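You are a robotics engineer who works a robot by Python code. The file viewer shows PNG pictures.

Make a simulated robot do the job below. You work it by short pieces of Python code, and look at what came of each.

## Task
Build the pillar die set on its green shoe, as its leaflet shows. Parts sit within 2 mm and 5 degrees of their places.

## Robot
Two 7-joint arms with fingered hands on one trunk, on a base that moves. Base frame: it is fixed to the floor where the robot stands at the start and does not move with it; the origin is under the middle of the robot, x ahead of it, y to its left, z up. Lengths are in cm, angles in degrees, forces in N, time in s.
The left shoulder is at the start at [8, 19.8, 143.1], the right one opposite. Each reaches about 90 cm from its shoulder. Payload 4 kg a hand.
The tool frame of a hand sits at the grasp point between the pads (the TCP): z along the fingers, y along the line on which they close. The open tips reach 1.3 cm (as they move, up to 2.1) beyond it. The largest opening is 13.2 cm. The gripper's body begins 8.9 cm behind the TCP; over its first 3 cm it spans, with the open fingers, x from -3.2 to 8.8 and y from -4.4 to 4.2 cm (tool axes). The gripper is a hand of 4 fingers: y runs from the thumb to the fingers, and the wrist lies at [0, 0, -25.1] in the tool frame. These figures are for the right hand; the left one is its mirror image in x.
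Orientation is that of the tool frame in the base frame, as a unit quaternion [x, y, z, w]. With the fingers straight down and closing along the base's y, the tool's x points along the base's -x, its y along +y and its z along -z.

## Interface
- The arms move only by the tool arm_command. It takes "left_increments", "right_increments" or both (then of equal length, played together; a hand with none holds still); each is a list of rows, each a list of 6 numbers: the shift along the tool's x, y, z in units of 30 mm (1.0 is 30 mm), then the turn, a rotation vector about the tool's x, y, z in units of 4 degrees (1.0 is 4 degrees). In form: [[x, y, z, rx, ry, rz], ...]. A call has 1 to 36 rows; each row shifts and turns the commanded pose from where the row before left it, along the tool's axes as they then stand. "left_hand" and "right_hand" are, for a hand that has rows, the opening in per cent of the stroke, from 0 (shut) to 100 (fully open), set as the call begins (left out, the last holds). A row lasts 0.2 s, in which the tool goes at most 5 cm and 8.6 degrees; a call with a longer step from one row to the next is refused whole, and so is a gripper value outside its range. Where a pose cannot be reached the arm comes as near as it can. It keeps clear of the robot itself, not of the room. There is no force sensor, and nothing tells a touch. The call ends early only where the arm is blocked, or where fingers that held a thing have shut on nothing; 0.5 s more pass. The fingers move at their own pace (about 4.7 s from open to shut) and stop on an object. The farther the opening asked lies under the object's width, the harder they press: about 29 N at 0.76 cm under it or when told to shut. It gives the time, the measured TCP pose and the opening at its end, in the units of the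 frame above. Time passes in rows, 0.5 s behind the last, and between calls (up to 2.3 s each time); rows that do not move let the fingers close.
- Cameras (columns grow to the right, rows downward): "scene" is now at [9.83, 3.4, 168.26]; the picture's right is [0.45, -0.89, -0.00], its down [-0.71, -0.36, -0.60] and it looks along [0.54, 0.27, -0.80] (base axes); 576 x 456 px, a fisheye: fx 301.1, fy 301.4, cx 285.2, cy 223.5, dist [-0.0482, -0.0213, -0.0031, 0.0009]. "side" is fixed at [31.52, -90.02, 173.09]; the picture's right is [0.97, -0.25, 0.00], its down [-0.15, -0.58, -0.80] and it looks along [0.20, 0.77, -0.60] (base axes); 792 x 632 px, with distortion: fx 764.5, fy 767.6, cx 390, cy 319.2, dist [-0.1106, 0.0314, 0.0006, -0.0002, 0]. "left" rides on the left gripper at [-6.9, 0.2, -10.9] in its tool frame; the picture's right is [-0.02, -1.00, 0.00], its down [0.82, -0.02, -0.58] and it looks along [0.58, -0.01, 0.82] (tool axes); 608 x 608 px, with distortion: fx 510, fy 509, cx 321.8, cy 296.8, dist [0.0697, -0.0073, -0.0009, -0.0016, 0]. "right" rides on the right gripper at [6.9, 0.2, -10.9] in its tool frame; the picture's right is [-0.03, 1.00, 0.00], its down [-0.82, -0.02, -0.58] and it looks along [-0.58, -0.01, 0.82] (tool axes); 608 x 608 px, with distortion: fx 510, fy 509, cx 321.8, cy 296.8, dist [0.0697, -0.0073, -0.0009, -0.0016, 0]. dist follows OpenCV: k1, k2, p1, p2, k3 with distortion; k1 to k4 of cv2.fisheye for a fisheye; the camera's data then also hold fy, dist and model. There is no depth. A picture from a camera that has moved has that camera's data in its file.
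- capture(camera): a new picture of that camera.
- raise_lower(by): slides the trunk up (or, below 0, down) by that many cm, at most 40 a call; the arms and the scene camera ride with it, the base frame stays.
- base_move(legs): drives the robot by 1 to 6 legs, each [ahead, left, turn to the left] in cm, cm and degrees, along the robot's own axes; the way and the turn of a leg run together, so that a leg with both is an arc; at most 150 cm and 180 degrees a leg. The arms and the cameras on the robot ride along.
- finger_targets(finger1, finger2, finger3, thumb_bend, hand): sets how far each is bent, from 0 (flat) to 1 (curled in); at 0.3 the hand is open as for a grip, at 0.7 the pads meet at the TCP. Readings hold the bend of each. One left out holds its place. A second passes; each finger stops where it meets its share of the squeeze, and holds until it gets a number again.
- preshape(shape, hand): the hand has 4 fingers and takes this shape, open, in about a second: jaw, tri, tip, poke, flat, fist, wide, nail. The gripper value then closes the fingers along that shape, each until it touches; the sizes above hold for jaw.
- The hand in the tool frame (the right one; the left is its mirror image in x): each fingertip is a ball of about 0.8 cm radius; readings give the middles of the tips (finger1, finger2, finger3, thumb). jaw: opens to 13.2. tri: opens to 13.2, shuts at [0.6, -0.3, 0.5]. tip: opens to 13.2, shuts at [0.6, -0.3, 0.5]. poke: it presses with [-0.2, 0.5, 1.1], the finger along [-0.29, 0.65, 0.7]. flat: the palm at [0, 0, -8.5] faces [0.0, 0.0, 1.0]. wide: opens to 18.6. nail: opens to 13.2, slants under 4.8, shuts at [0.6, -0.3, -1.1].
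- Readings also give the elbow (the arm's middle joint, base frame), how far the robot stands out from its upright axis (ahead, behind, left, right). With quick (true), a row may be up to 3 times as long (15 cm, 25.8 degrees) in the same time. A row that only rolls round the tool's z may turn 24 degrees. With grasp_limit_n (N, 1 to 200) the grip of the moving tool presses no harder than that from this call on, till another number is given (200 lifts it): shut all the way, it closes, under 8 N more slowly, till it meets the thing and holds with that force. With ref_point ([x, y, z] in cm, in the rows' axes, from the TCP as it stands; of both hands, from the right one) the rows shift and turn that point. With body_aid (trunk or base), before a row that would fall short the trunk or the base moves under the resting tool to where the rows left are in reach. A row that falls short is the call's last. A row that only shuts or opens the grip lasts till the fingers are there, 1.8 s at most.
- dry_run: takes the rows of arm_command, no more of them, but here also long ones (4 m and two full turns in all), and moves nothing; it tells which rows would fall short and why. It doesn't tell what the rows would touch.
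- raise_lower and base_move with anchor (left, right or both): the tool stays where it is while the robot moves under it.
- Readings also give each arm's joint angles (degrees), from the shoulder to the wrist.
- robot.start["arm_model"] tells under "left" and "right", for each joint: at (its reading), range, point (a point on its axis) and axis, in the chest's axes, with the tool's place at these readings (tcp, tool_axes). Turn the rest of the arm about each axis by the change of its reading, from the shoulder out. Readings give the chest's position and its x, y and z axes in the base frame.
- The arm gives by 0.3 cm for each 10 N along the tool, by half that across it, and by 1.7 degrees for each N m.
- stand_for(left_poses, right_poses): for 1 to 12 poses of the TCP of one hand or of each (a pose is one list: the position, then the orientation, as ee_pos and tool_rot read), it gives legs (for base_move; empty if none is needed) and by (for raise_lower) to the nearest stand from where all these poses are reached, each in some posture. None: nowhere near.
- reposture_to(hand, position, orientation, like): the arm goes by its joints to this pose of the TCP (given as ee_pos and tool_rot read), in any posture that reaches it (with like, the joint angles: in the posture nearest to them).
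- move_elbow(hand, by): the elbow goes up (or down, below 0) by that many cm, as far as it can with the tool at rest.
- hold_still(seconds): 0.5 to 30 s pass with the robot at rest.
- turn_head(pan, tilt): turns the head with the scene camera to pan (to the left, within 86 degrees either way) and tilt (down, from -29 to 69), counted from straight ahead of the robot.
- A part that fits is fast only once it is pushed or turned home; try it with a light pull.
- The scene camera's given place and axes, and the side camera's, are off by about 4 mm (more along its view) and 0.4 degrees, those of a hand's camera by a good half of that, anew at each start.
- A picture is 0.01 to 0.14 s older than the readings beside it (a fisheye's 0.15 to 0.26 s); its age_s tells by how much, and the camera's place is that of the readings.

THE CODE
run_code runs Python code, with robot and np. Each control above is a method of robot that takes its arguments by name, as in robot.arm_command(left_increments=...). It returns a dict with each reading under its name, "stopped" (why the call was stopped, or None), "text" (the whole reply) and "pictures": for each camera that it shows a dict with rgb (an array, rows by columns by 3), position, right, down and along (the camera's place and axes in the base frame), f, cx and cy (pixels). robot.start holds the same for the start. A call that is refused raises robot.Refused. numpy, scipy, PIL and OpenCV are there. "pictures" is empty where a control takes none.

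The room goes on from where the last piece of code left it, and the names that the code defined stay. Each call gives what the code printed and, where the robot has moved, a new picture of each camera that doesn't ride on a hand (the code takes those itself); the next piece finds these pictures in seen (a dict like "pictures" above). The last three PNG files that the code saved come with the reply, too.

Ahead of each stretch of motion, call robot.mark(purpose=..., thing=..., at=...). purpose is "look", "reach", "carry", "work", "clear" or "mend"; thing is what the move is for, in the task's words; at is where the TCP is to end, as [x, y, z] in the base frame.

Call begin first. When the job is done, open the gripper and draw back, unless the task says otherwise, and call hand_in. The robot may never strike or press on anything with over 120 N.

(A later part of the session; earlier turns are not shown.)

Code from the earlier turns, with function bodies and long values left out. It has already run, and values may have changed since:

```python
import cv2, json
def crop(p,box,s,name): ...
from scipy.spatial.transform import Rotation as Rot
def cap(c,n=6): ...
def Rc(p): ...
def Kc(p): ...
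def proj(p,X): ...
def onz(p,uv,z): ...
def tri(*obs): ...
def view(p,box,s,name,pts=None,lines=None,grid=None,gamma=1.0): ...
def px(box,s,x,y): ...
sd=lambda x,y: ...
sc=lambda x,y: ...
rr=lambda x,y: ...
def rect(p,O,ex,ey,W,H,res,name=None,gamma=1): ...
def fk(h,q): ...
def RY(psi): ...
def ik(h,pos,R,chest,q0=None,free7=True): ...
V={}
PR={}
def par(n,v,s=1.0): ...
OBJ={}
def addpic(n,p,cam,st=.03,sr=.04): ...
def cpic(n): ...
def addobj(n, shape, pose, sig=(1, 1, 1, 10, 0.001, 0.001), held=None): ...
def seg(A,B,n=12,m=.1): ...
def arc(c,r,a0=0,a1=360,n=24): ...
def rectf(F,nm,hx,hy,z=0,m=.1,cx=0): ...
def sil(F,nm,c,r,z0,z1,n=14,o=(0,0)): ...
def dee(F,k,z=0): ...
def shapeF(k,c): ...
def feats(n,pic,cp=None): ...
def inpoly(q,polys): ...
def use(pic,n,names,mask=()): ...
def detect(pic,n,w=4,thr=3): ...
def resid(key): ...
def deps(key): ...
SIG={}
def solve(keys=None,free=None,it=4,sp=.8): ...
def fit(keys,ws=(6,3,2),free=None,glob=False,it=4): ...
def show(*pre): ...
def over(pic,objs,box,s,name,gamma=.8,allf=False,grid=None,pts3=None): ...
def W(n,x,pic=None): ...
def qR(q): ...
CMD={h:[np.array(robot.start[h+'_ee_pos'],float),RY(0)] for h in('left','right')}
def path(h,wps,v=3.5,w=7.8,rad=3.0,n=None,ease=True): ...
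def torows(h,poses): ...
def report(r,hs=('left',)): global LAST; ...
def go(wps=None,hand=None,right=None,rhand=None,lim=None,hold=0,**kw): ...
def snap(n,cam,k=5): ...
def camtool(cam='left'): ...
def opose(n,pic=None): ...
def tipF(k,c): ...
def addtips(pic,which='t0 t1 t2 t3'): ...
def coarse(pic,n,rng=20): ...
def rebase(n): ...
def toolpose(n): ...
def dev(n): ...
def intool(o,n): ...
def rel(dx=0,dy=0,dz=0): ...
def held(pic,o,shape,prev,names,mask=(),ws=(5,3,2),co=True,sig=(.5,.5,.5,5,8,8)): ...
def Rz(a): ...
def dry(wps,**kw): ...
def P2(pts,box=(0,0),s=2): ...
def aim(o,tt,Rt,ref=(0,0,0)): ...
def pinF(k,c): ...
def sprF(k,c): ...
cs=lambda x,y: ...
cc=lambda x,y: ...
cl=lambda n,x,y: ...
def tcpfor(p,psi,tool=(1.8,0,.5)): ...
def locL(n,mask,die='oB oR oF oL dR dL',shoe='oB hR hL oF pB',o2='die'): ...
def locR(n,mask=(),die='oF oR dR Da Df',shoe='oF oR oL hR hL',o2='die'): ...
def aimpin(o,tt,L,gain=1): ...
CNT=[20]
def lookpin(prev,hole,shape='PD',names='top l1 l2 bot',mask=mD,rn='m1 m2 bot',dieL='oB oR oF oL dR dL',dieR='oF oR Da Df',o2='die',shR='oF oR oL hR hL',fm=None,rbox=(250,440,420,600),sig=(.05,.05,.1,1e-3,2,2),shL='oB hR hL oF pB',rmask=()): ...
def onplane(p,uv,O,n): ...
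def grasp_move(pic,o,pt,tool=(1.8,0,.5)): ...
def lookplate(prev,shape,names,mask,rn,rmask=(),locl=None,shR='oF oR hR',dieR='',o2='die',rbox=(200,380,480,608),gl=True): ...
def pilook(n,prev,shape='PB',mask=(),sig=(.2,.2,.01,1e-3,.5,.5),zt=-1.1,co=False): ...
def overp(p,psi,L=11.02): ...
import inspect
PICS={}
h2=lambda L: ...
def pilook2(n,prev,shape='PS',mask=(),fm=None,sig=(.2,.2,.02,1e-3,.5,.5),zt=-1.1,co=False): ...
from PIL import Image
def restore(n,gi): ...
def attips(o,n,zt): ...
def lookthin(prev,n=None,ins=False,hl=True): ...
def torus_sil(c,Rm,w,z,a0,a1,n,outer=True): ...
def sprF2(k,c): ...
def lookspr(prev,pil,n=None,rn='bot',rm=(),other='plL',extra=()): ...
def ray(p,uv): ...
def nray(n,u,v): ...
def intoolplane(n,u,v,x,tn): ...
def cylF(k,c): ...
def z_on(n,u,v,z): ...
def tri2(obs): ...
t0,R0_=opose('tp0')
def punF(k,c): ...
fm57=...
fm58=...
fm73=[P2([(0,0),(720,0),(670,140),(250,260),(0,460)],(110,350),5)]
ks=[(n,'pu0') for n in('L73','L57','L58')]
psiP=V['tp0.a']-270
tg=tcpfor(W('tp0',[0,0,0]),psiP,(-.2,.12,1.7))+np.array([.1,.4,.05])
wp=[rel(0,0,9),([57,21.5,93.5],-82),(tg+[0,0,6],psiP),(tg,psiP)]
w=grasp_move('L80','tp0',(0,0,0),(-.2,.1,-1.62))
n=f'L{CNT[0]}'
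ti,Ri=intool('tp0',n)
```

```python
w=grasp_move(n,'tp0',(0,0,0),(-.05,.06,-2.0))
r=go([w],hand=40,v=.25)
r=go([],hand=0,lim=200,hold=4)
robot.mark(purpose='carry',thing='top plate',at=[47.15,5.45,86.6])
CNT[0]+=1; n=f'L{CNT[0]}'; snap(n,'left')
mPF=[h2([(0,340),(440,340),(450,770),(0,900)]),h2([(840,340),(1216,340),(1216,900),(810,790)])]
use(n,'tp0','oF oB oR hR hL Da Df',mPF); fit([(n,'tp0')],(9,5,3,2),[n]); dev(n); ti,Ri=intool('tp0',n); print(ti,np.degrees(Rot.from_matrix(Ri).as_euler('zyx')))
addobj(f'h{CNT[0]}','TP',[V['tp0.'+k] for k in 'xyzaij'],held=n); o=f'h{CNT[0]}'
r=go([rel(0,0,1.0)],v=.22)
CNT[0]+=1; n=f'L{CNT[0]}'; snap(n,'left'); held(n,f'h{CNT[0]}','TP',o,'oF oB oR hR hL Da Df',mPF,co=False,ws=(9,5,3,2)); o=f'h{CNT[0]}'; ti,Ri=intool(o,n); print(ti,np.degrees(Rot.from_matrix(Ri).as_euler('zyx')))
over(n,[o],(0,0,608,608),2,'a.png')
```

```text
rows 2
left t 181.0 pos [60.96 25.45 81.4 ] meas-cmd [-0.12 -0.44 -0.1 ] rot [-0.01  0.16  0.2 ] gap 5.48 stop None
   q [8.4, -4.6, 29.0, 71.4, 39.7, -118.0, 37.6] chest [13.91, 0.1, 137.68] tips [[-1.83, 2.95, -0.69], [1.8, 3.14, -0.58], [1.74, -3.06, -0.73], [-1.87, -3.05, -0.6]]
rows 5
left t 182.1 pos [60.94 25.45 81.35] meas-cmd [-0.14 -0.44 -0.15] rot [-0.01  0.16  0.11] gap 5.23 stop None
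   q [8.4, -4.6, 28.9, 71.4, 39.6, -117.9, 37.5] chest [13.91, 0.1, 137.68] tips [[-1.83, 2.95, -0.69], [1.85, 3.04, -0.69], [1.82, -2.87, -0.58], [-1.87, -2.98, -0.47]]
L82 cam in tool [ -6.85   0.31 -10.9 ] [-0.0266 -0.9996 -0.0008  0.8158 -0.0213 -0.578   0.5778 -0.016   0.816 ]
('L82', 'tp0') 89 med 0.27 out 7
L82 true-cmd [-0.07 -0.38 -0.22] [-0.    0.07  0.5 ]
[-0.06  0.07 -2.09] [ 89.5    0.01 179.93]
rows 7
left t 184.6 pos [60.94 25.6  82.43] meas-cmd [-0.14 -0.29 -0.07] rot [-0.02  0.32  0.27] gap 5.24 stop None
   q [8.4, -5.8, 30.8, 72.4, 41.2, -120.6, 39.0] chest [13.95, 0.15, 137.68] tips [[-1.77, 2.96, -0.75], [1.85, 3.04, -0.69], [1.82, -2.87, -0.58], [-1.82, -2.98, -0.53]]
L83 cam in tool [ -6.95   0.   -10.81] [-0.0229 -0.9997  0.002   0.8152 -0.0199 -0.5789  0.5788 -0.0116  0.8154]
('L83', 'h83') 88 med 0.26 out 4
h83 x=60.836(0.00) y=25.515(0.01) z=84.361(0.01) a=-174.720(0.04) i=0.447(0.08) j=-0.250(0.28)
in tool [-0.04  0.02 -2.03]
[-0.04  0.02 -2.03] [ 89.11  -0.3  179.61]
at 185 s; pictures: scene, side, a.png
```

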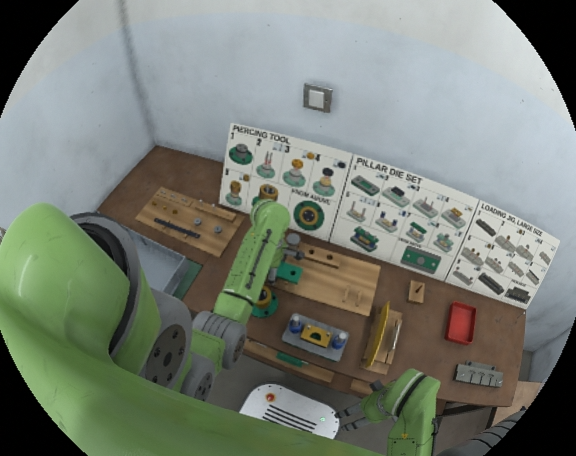

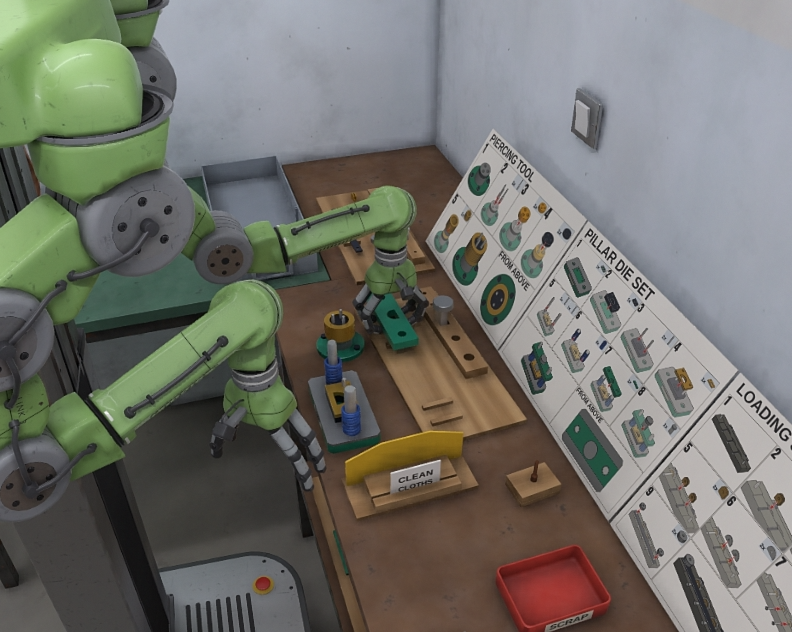

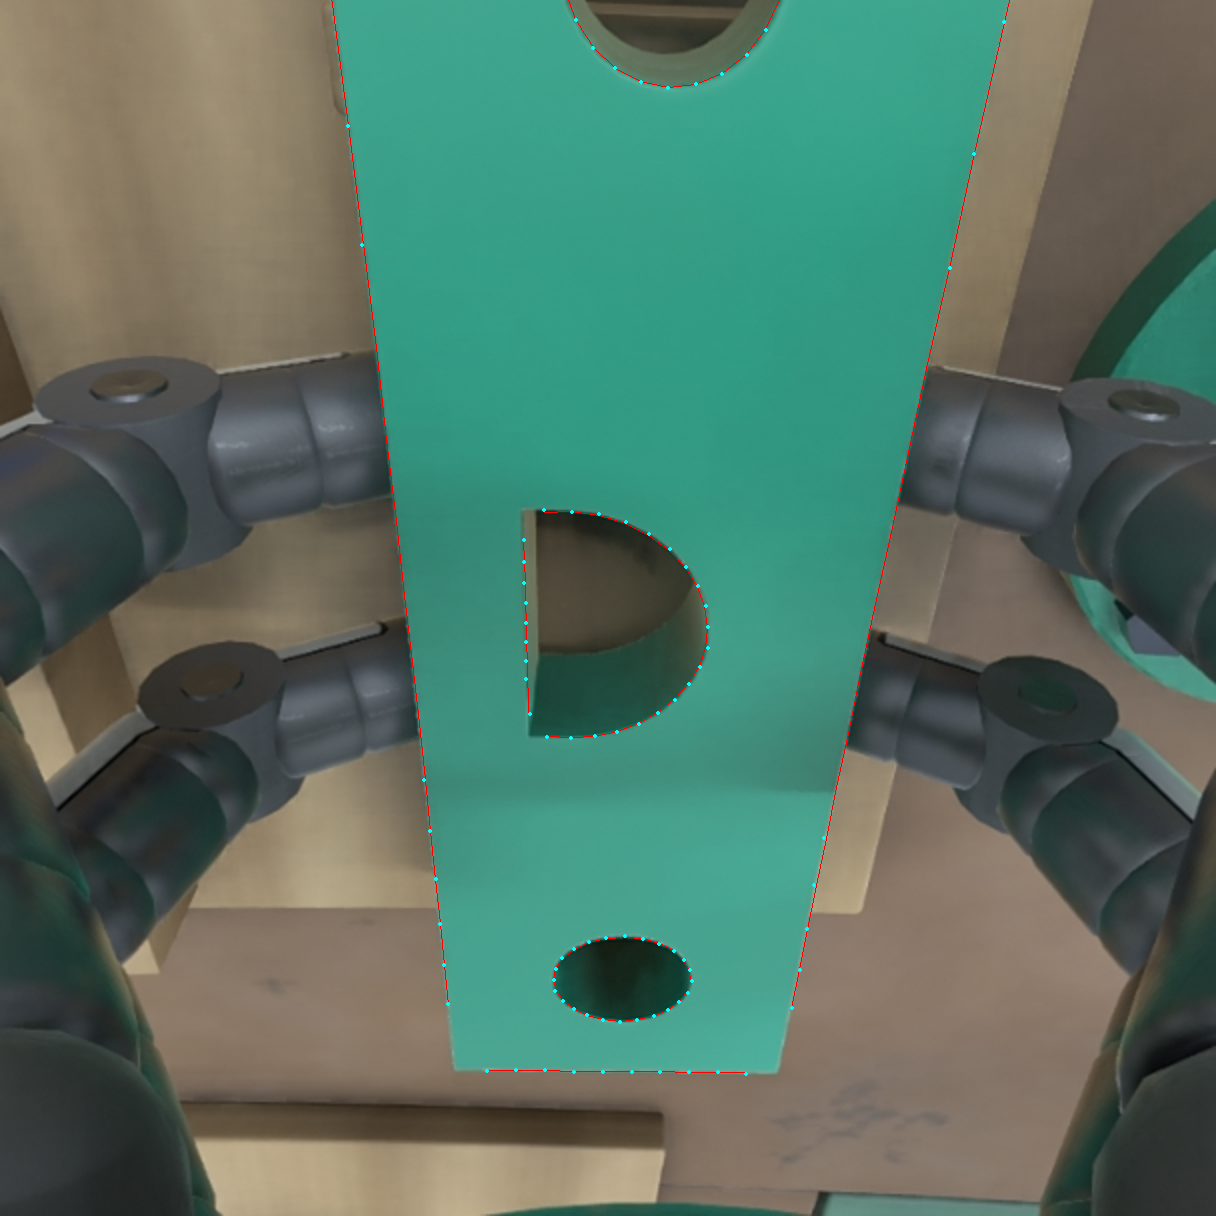

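```python
def rotz(a): return Rot.from_euler('z',a,degrees=True).as_matrix()
ti,Ri=intool(o,n); Rt=rotz(2.45); pc=np.array([47.15,5.44,91.23+1.6+.7])
Rtool=Rt@Ri.T; ttool=pc-Rtool@ti
Rc_=rotz(-.35)@Rtool; tc=ttool+np.array([.15,.4,.05]); print(tc)
wp=[rel(0,0,8.5),([57.5,20.5,92.8],-145),([52,12.5,92.9],-207),(tc+[0,0,1.3],Rc_),(tc,Rc_)]
kwc=dict(v=1.7,w=7.6,rad=2.0)
print(len(path('left',wp,**kwc))); ok=dry(wp,**kwc); print(ok)
print([ (np.round(p_,1).tolist(),round(float(np.degrees(np.arctan2(-R_[1,0],-R_[0,0]))))) for p_,R_ in path('left',wp,**kwc)])
print(dry(wp+[(tc-[0,0,5],Rc_)],v=5,w=8.5,rad=2))
```

```text
[47.33  5.81 91.55]
32
True
[([61.1, 25.9, 83.2], -84), ([61.1, 25.9, 84.5], -84), ([61.1, 25.9, 86.2], -84), ([61.1, 25.9, 87.9], -84), ([61.1, 25.9, 89.5], -84), ([60.7, 25.4, 90.8], -86), ([60.5, 25.0, 91.2], -94), ([60.1, 24.4, 91.5], -101), ([59.6, 23.7, 91.7], -109), ([59.2, 23.1, 91.9], -116), ([58.8, 22.4, 92.2], -124), ([58.3, 21.7, 92.4], -131), ([57.9, 21.1, 92.6], -139), ([57.4, 20.4, 92.7], -146), ([56.7, 19.4, 92.8], -154), ([56.1, 18.4, 92.8], -161), ([55.4, 17.5, 92.8], -168), ([54.8, 16.5, 92.8], -176), ([54.1, 15.5, 92.9], 177), ([53.4, 14.6, 92.9], 169), ([52.8, 13.6, 92.9], 162), ([52.1, 12.6, 92.9], 154), ([51.5, 11.8, 92.9], 147), ([50.9, 11.0, 92.9], 139), ([50.3, 10.1, 92.9], 132), ([49.8, 9.3, 92.9], 124), ([49.2, 8.4, 92.9], 117), ([48.6, 7.6, 92.9], 109), ([48.1, 6.8, 92.8], 102), ([47.7, 6.3, 92.7], 94), ([47.3, 5.8, 92.1], 93), ([47.3, 5.8, 91.5], 93)]
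True
at 185 s; pictures: scene, side
```

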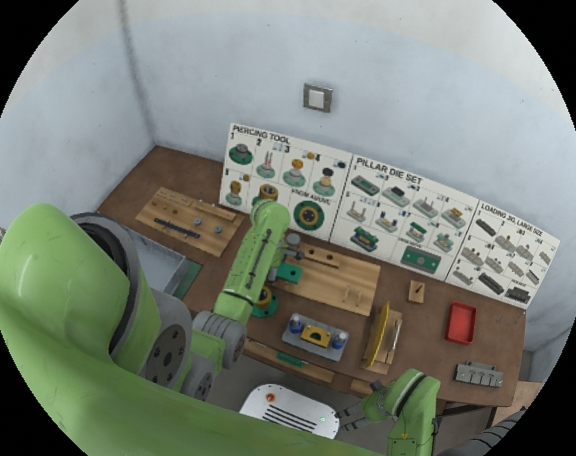

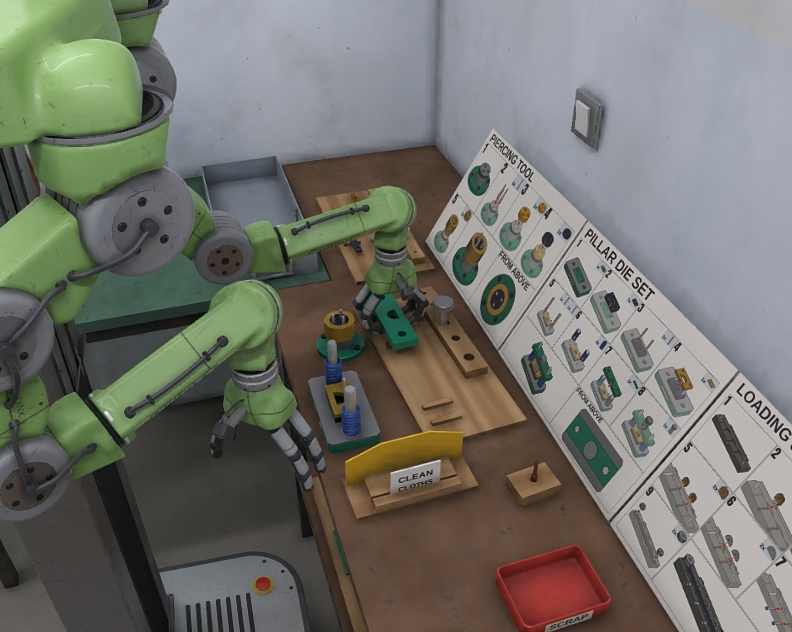

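```python
r=go(wp,**kwc)
CNT[0]+=1; n=CNT[0]; snap(f'L{n}','left'); snap(f'R{n}','right')
held(f'L{n}',f'h{n}','TP',o,'oF oB oR hR hL Da Df',mPF,co=False,ws=(9,5,3,2)); o=f'h{n}'; ti,Ri=intool(o,f'L{n}'); print(ti,np.degrees(Rot.from_matrix(Ri).as_euler('zyx')))
over(f'L{n}',[o,'shoe','plL'],(0,0,608,608),2,'a.png',allf=True); over(f'R{n}',['shoe',o],(150,380,480,608),4,'b.png',allf=True)
```

```text
rows 32
left t 191.6 pos [47.16  5.35 91.58] meas-cmd [-0.17 -0.46  0.03] rot [0.17 0.07 0.25] gap 5.25 stop None
   q [-30.1, -25.0, 36.9, 103.0, 64.1, -153.5, -82.0] chest [13.97, 0.03, 138.04] tips [[-1.76, 2.99, -0.66], [1.77, 3.06, -0.6], [1.82, -2.87, -0.58], [-1.81, -2.96, -0.56]]
L84 cam in tool [ -6.96   0.19 -10.85] [-0.0259 -0.9997  0.0009  0.8153 -0.0217 -0.5786  0.5784 -0.0142  0.8156]
R84 cam in tool [  6.94   0.16 -11.02] [-0.0271  0.9996  0.0007 -0.8153 -0.0217 -0.5786 -0.5784 -0.0163  0.8156]
('L84', 'h84') 88 med 0.28 out 14
h84 x=47.020(0.00) y=5.412(0.01) z=93.545(0.01) a=2.503(0.04) i=0.619(0.08) j=-0.652(0.28)
in tool [-0.05  0.11 -2.03]
[-0.05  0.11 -2.03] [  89.16    0.18 -179.49]
at 192 s; pictures: scene, side, a.png, b.png
```

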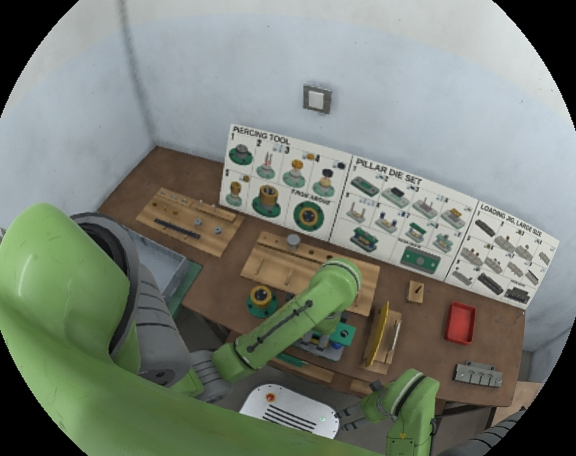

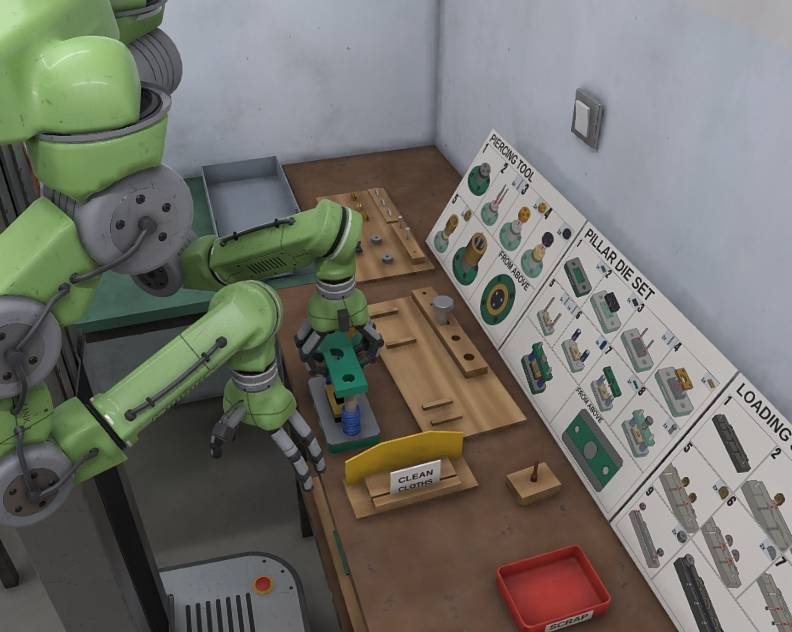

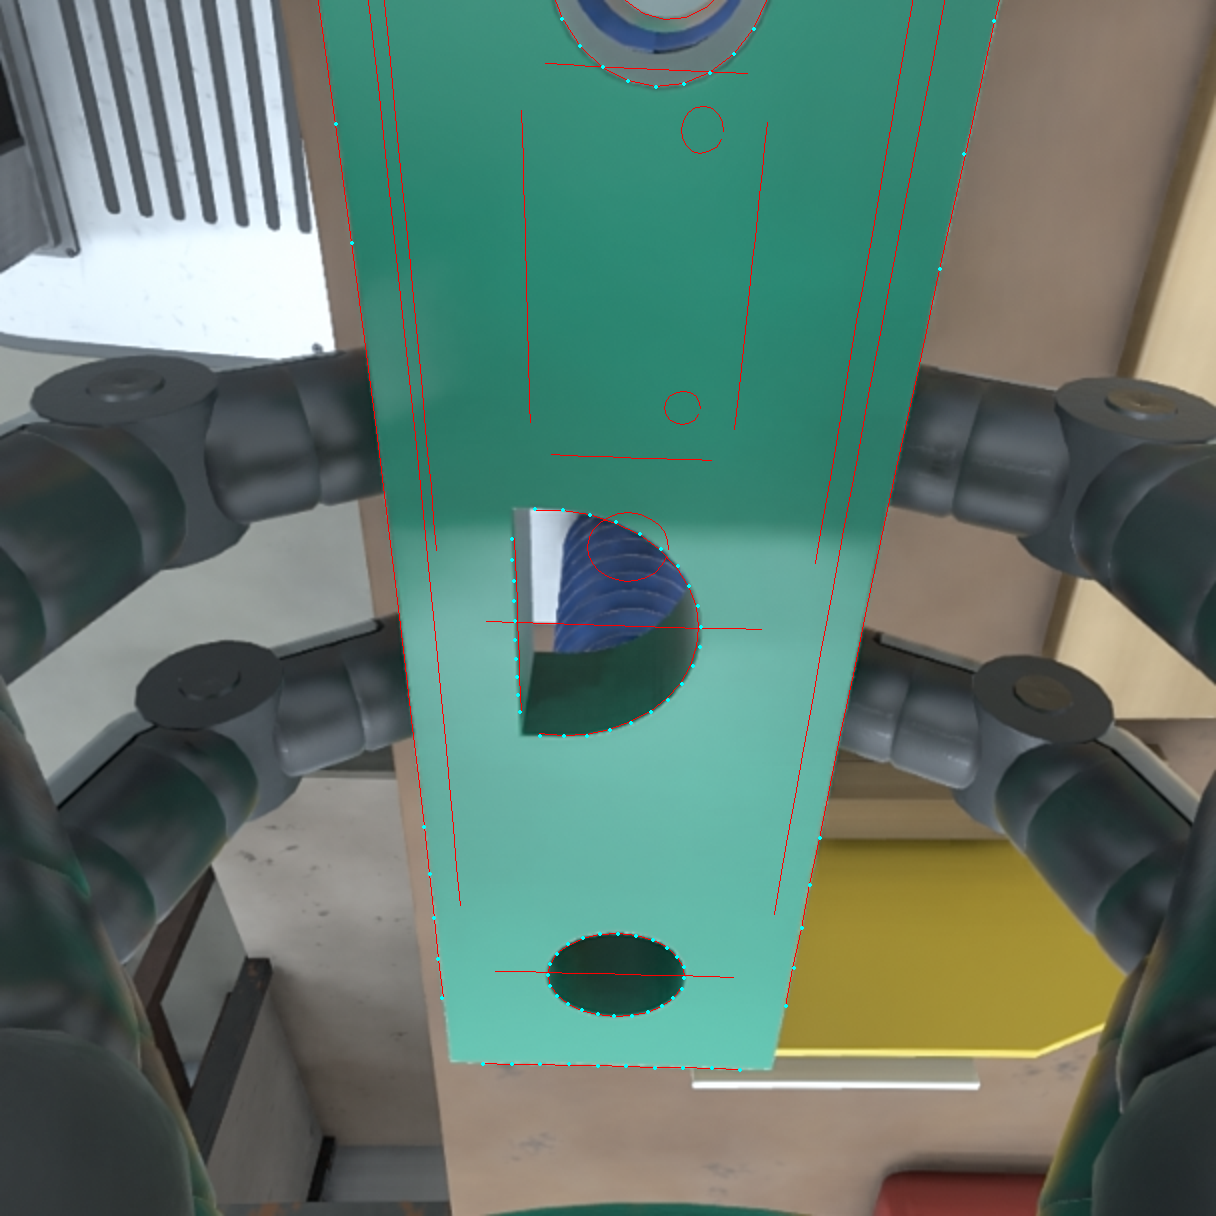

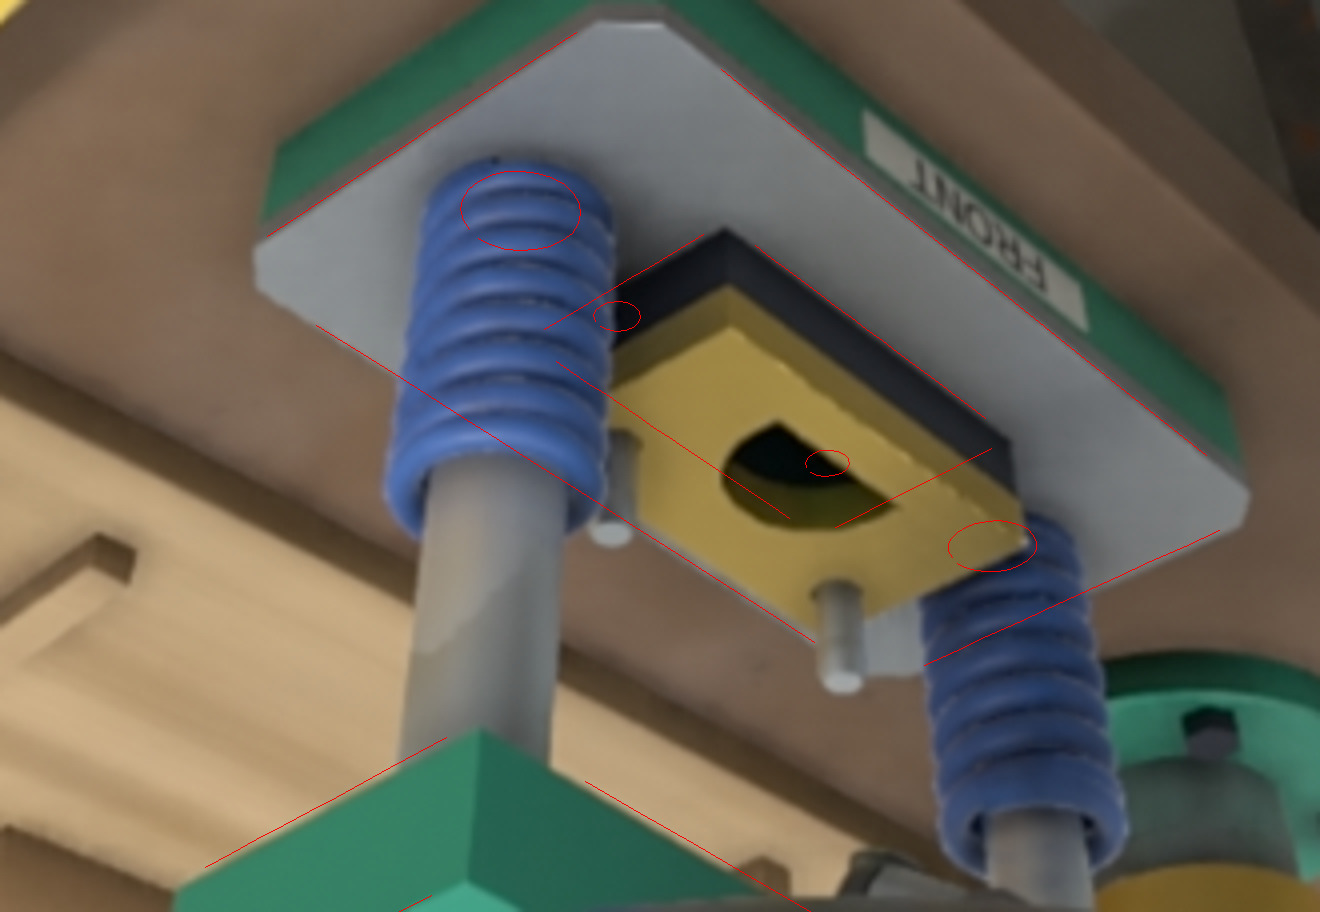

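```python
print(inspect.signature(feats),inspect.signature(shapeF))
try:
    F_=shapeF('TP',np.array([0,0,10.]))
except Exception as ex_:
    print(ex_); F_=shapeF('TP')
print({k:(v.mean(0).round(3).tolist(),len(v)) for k,v in F_.items()}); print(SIG.get('TP.h'),PR['TP.h'])
print({k:round(float(v),3) for k,v in V.items() if k.split('.')[0] not in OBJ and k.split('.')[0] not in PICS and not k[1].isdigit() and k.split('.')[0] not in('SH','TP','PS','PB','PD','SP','PU','RG','DI','ST')})
view=view
Image.fromarray(cv2.resize(PICS['L84']['rgb'][0:60,260:400],None,fx=8,fy=8,interpolation=cv2.INTER_CUBIC)).save('a.png')
```

```text
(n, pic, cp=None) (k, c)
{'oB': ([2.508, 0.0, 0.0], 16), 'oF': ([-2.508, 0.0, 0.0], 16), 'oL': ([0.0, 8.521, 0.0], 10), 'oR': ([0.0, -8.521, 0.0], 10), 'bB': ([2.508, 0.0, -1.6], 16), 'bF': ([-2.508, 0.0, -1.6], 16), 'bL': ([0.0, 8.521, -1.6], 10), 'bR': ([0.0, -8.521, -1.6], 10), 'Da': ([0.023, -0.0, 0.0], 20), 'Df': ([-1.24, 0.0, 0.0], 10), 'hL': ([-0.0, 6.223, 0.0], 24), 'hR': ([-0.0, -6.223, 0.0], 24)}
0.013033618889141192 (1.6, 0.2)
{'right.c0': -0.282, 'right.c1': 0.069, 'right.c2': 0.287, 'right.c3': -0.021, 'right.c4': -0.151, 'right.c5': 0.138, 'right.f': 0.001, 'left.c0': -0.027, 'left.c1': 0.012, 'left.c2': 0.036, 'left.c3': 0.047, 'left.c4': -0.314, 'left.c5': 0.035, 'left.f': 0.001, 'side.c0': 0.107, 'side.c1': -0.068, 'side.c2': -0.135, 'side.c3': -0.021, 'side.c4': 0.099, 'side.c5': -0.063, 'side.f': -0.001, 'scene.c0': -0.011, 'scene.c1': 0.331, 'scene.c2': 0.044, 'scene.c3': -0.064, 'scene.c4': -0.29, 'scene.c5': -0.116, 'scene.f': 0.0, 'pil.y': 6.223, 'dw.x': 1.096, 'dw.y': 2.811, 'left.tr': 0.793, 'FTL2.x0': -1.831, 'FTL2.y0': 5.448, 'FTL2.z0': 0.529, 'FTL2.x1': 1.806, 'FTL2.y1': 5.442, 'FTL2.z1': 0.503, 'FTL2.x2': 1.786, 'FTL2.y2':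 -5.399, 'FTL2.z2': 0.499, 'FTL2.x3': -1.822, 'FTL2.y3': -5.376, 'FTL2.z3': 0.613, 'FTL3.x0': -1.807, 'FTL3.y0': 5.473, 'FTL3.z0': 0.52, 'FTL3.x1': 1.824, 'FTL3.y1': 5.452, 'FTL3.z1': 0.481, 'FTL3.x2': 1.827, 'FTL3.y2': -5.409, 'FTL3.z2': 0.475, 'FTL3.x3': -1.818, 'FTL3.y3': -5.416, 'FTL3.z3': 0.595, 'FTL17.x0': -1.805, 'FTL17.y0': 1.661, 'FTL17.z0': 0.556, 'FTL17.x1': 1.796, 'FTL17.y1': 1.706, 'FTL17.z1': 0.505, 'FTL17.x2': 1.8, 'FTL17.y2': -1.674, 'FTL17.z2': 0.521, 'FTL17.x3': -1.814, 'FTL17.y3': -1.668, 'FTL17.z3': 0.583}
at 192 s; pictures: a.png
```

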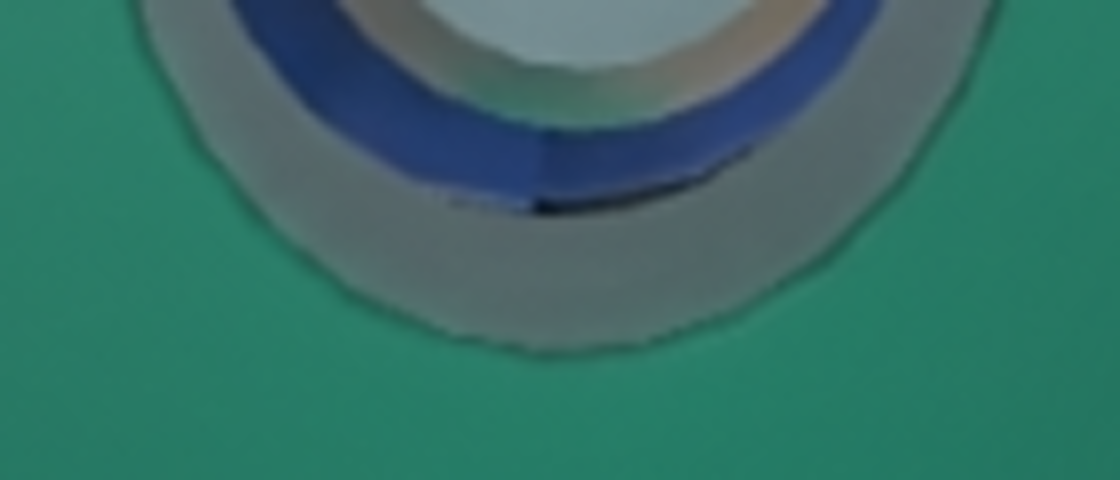

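```python
addobj('plL','PS',[46.865,11.635,91.24,0,0,0],sig=(.02,.03,.02,1e-3,.1,.1))
mRS=[[(378,503),(425,503),(440,608),(378,608)],[(240,415),(308,415),(308,560),(240,560)]]
mRB=[[(0,603),(608,603),(608,700),(0,700)],[(335,585),(608,585),(608,700),(335,700)]]
def looktp(prev,n=None,rn='bF bR',rm=mRB,rloc=mRS,rstr='Da Df oF',sh=True):
    if n is None:
        CNT[0]+=1; n=CNT[0]; snap(f'L{n}','left'); snap(f'R{n}','right')
    l,r_,o=f'L{n}',f'R{n}',f'h{n}'
    locR(r_,rloc,rstr,'oF oR oL','str')
    if prev!=o: held(l,o,'TP',prev,'oF oB oR hR hL Da Df',mPF,co=False,ws=(7,4,2))
    use(l,'plL','top'); use(r_,o,rn,rm); ks=[(l,o),(l,'plL'),(r_,o)]
    fit(ks,(4,3,2),[o,l]); show(o); dev(l); ti,Ri=intool(o,l); print('in tool',ti,np.degrees(Rot.from_matrix(Ri).as_euler('zyx')))
    print('L',W(o,[0,6.223,-1.6])-W('plL',[0,0,0]),'R',W(o,[0,-6.223,-1.6])-W('plR',[0,0,0]))
    over(l,[o,'plL','spR'],(150,0,510,560),2,'a.png'); over(r_,['shoe',o],(150,380,480,608),4,'b.png'); over(l,[o,'plL'],(260,0,400,70),7,'c.png'); return o
o=looktp(o,84)
```

```text
('R84', 'shoe') 28 med 0.14 out 0
('R84', 'str') 43 med 0.35 out 0
('L84', 'h84') 88 med 0.29 out 14
('L84', 'plL') 3 med 0.04 out 0
('R84', 'h84') 13 med 0.15 out 0
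h84 x=47.025(0.02) y=5.373(0.01) z=93.585(0.02) a=2.502(0.10) i=0.597(0.12) j=-0.655(0.26)
L84 true-cmd [-0.19 -0.47  0.01] [0.07 0.22 0.35]
in tool [-0.05  0.11 -2.03] [  89.16    0.18 -179.49]
L [-0.09 -0.03  0.81] R [-0.11 -0.06  0.69]
at 192 s; pictures: a.png, b.png, c.png
```

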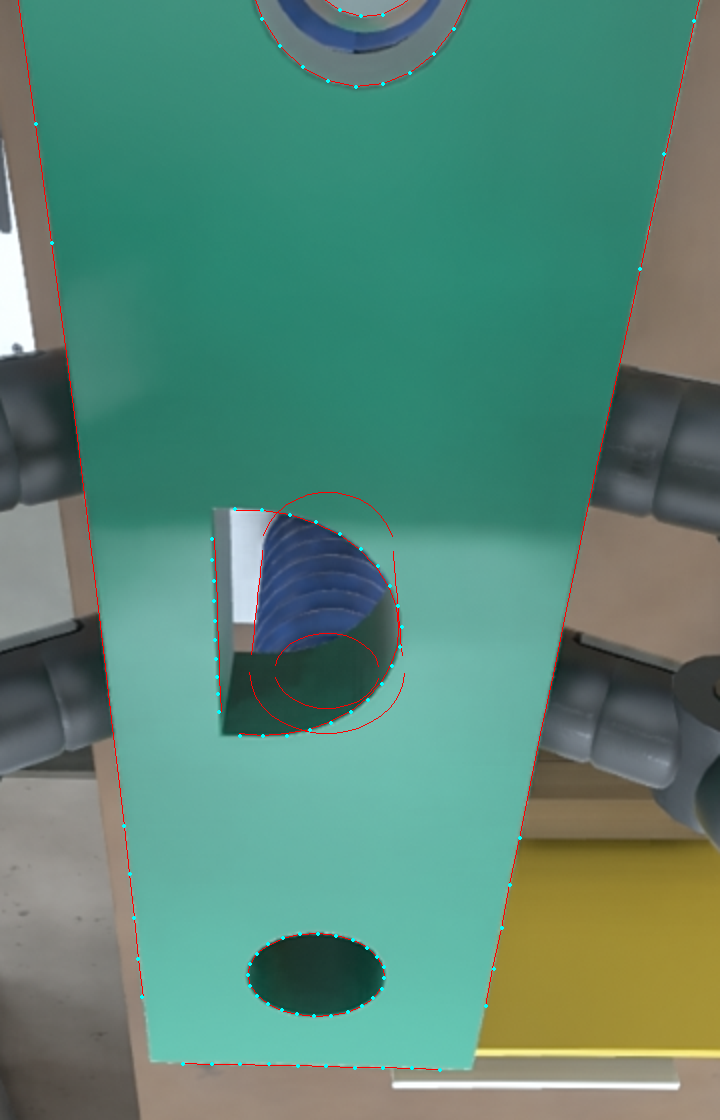

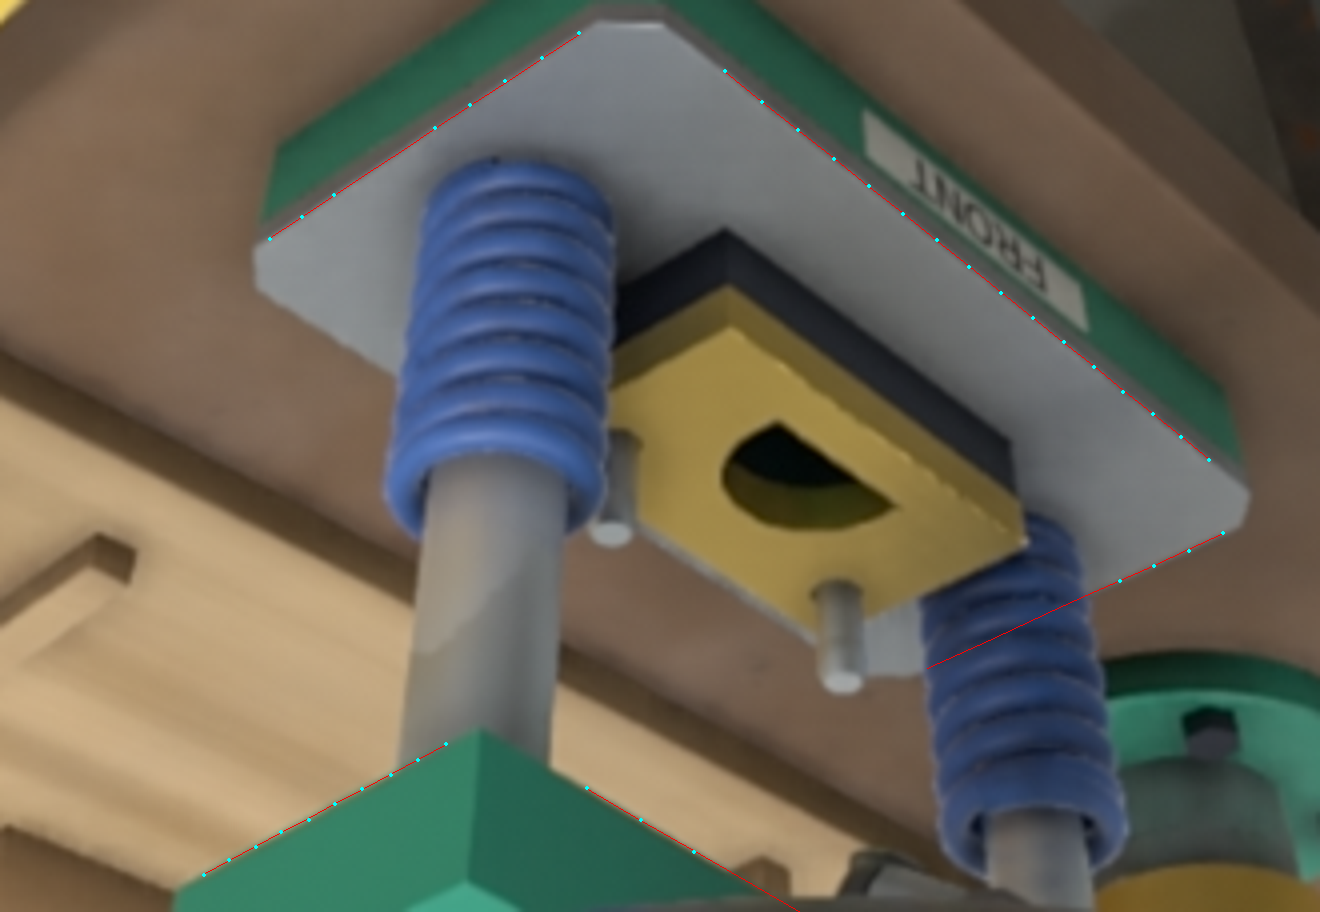

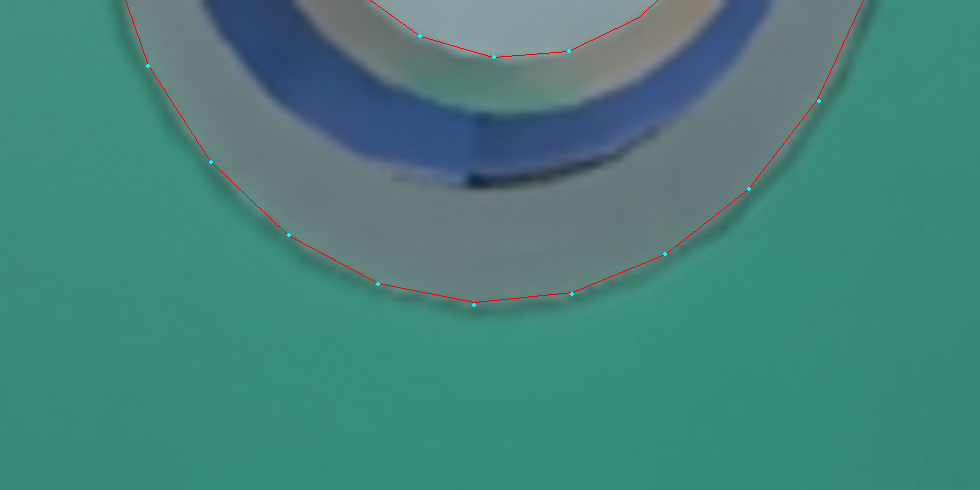

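```python
pm_=(W('plL',[0,0,0])+W('plR',[0,0,0]))/2
def aimtp(o,dz,gain=.7,yaw=2.5,bias=(0,0)):
    t,R=opose(o); M=Rot.from_rotvec(gain*np.cross(R[:,2],[0,0,1])).as_matrix(); R2=rotz((yaw-V[o+'.a'])*gain)@M@R
    return aim(o,pm_+[bias[0],bias[1],dz],R2,(0,0,-1.6))
w=aimtp(o,.15,bias=(-.03,0)); print(w[0]-CMD['left'][0])
r=go([w],v=.25)
o=looktp(o)
```

```text
[ 0.07  0.04 -0.6 ]
rows 3
left t 192.6 pos [47.3   5.48 90.96] meas-cmd [-0.1  -0.37  0.02] rot [ 0.26  0.08 -0.07] gap 5.25 stop None
   q [-29.4, -24.7, 36.3, 102.2, 62.6, -151.1, -85.0] chest [14.03, -0.03, 138.11] tips [[-1.76, 2.99, -0.66], [1.77, 3.06, -0.6], [1.82, -2.87, -0.58], [-1.81, -2.96, -0.56]]
L85 cam in tool [ -6.8    0.13 -10.93] [-0.023  -0.9997  0.0014  0.8161 -0.0196 -0.5776  0.5775 -0.0121  0.8163]
R85 cam in tool [  6.93   0.16 -11.02] [-0.0272  0.9996  0.0006 -0.8153 -0.0218 -0.5786 -0.5784 -0.0162  0.8156]
('R85', 'shoe') 28 med 0.13 out 0
('R85', 'str') 43 med 0.31 out 0
('L85', 'h85') 88 med 0.23 out 13
h85 x=47.235(0.00) y=5.406(0.01) z=92.993(0.01) a=2.024(0.04) i=0.581(0.08) j=0.147(0.28)
in tool [-0.05  0.1  -2.03]
('L85', 'h85') 88 med 0.23 out 14
('L85', 'plL') 6 med 0.18 out 0
('R85', 'h85') 13 med 0.14 out 0
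h85 x=47.192(0.01) y=5.490(0.01) z=92.995(0.02) a=2.019(0.09) i=0.598(0.13) j=0.095(0.26)
L85 true-cmd [-0.12 -0.4   0.02] [ 0.25  0.28 -0.14]
in tool [-0.05  0.1  -2.03] [  89.17    0.43 -179.71]
L [0.11 0.09 0.22] R [-0.01  0.05  0.1 ]
at 193 s; pictures: scene, side, a.png, b.png, c.png
```

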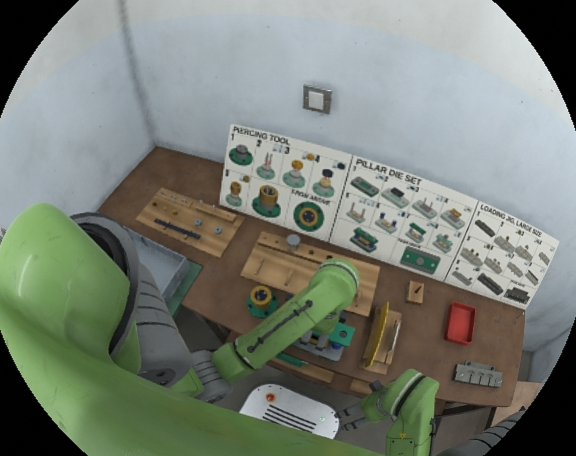

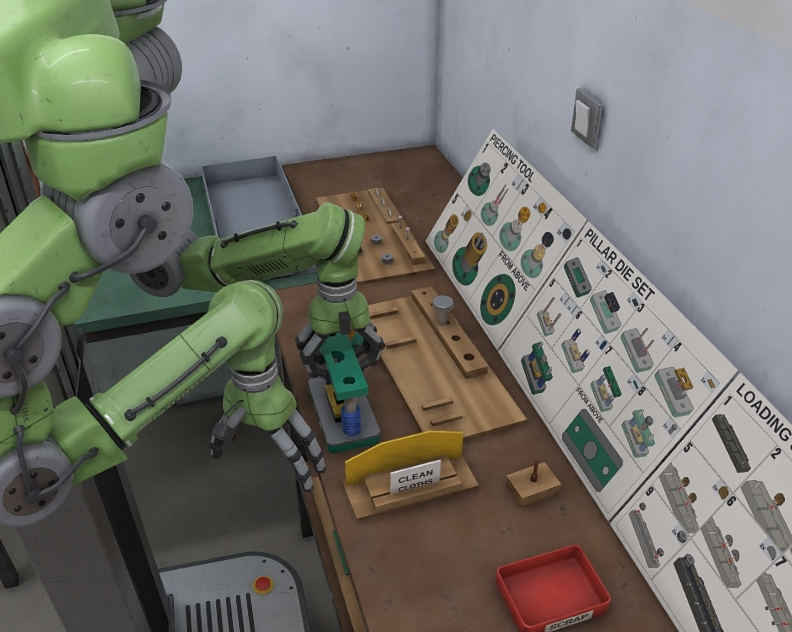

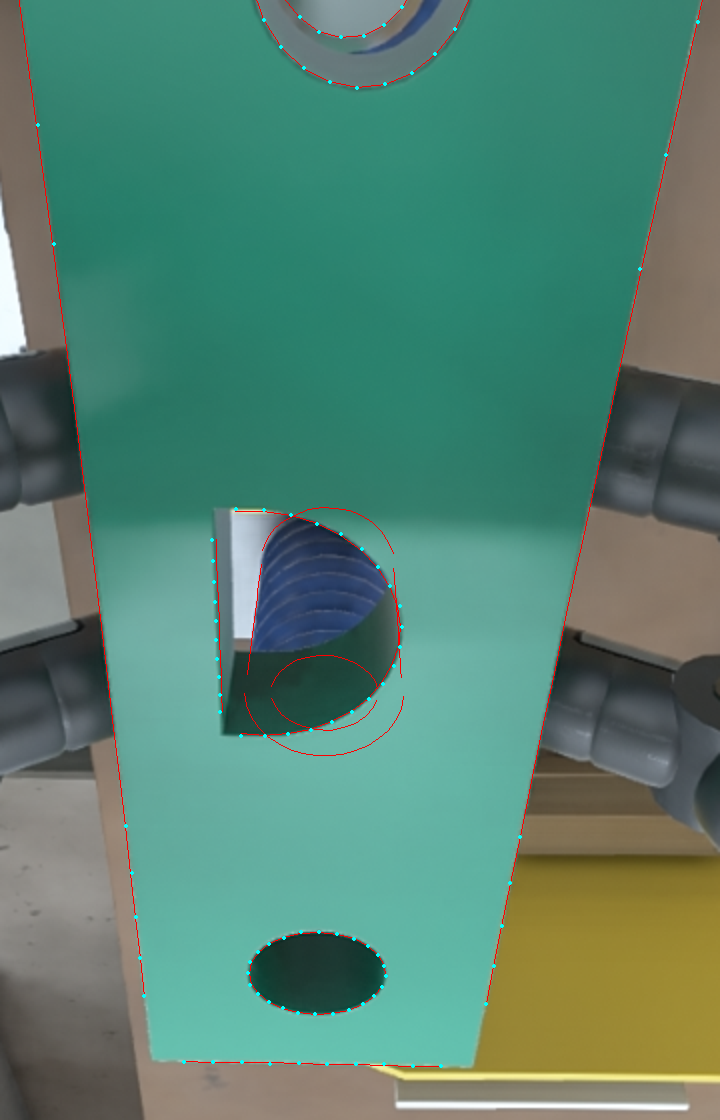

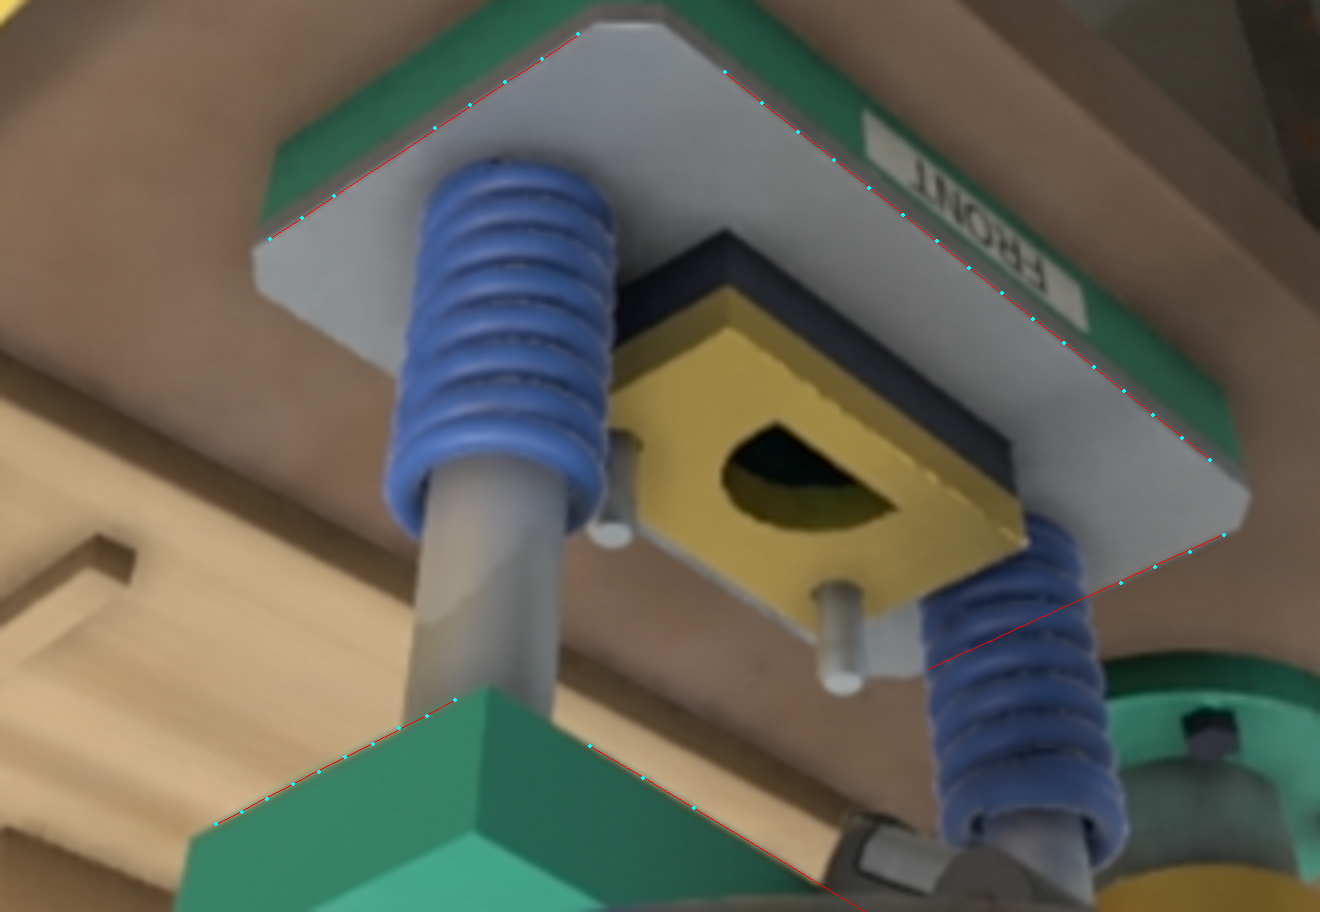

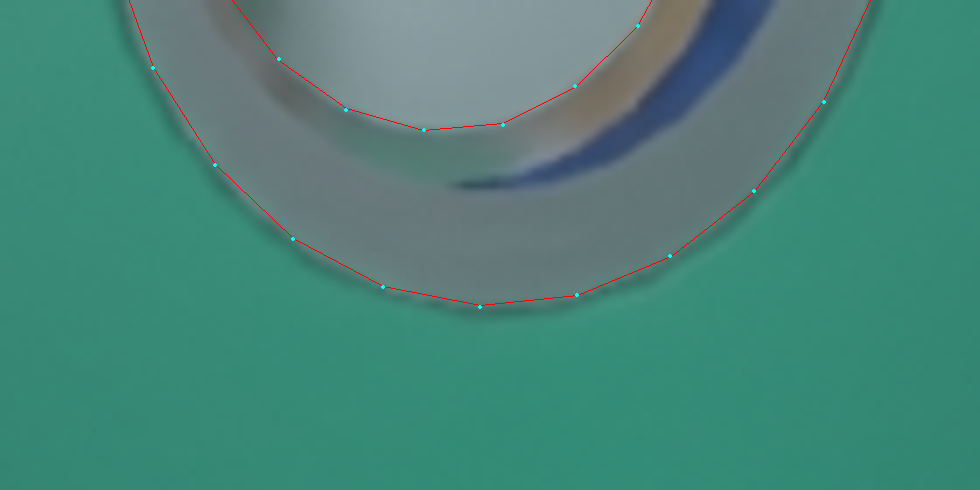

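```python
w=aimtp(o,.08,gain=.7,bias=(.02,.025)); print(w[0]-CMD['left'][0])
r=go([w,(w[0]-[0,0,.85],w[1])],v=.16,w=.3,rad=0)
o=looktp(o)
```

```text
[-0.03 -0.05 -0.08]
rows 9
left t 194.9 pos [47.27  5.48 90.12] meas-cmd [-0.1  -0.33  0.11] rot [ 0.36 -0.18 -0.09] gap 5.26 stop None
   q [-29.3, -23.8, 33.3, 103.1, 59.9, -147.5, -87.6] chest [14.03, -0.04, 138.11] tips [[-1.82, 2.94, -0.65], [1.77, 3.06, -0.6], [1.82, -2.87, -0.58], [-1.81, -2.96, -0.56]]
L86 cam in tool [ -6.69   0.11 -10.75] [-0.027  -0.9996  0.0031  0.8164 -0.0239 -0.5771  0.5769 -0.013   0.8167]
R86 cam in tool [  6.94   0.16 -11.02] [-0.0271  0.9996  0.0006 -0.8153 -0.0218 -0.5787 -0.5784 -0.0162  0.8156]
('R86', 'shoe') 28 med 0.11 out 0
('R86', 'str') 43 med 0.28 out 0
('L86', 'h86') 88 med 0.36 out 15
h86 x=47.211(0.00) y=5.316(0.01) z=91.963(0.01) a=2.696(0.04) i=0.438(0.08) j=-0.344(0.29)
in tool [-0.05  0.11 -2.02]
('L86', 'h86') 88 med 0.32 out 15
('L86', 'plL') 6 med 0.10 out 0
('R86', 'h86') 16 med 0.30 out 1
h86 x=47.144(0.01) y=5.451(0.01) z=92.044(0.02) a=2.655(0.09) i=0.456(0.12) j=-0.348(0.27)
L86 true-cmd [-0.12 -0.4   0.01] [0.37 0.13 0.04]
in tool [-0.05  0.11 -2.02] [  89.28    0.57 -179.48]
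L [-0.    0.04 -0.75] R [ 0.02  0.01 -0.84]
at 195 s; pictures: scene, side, a.png, b.png, c.png
```

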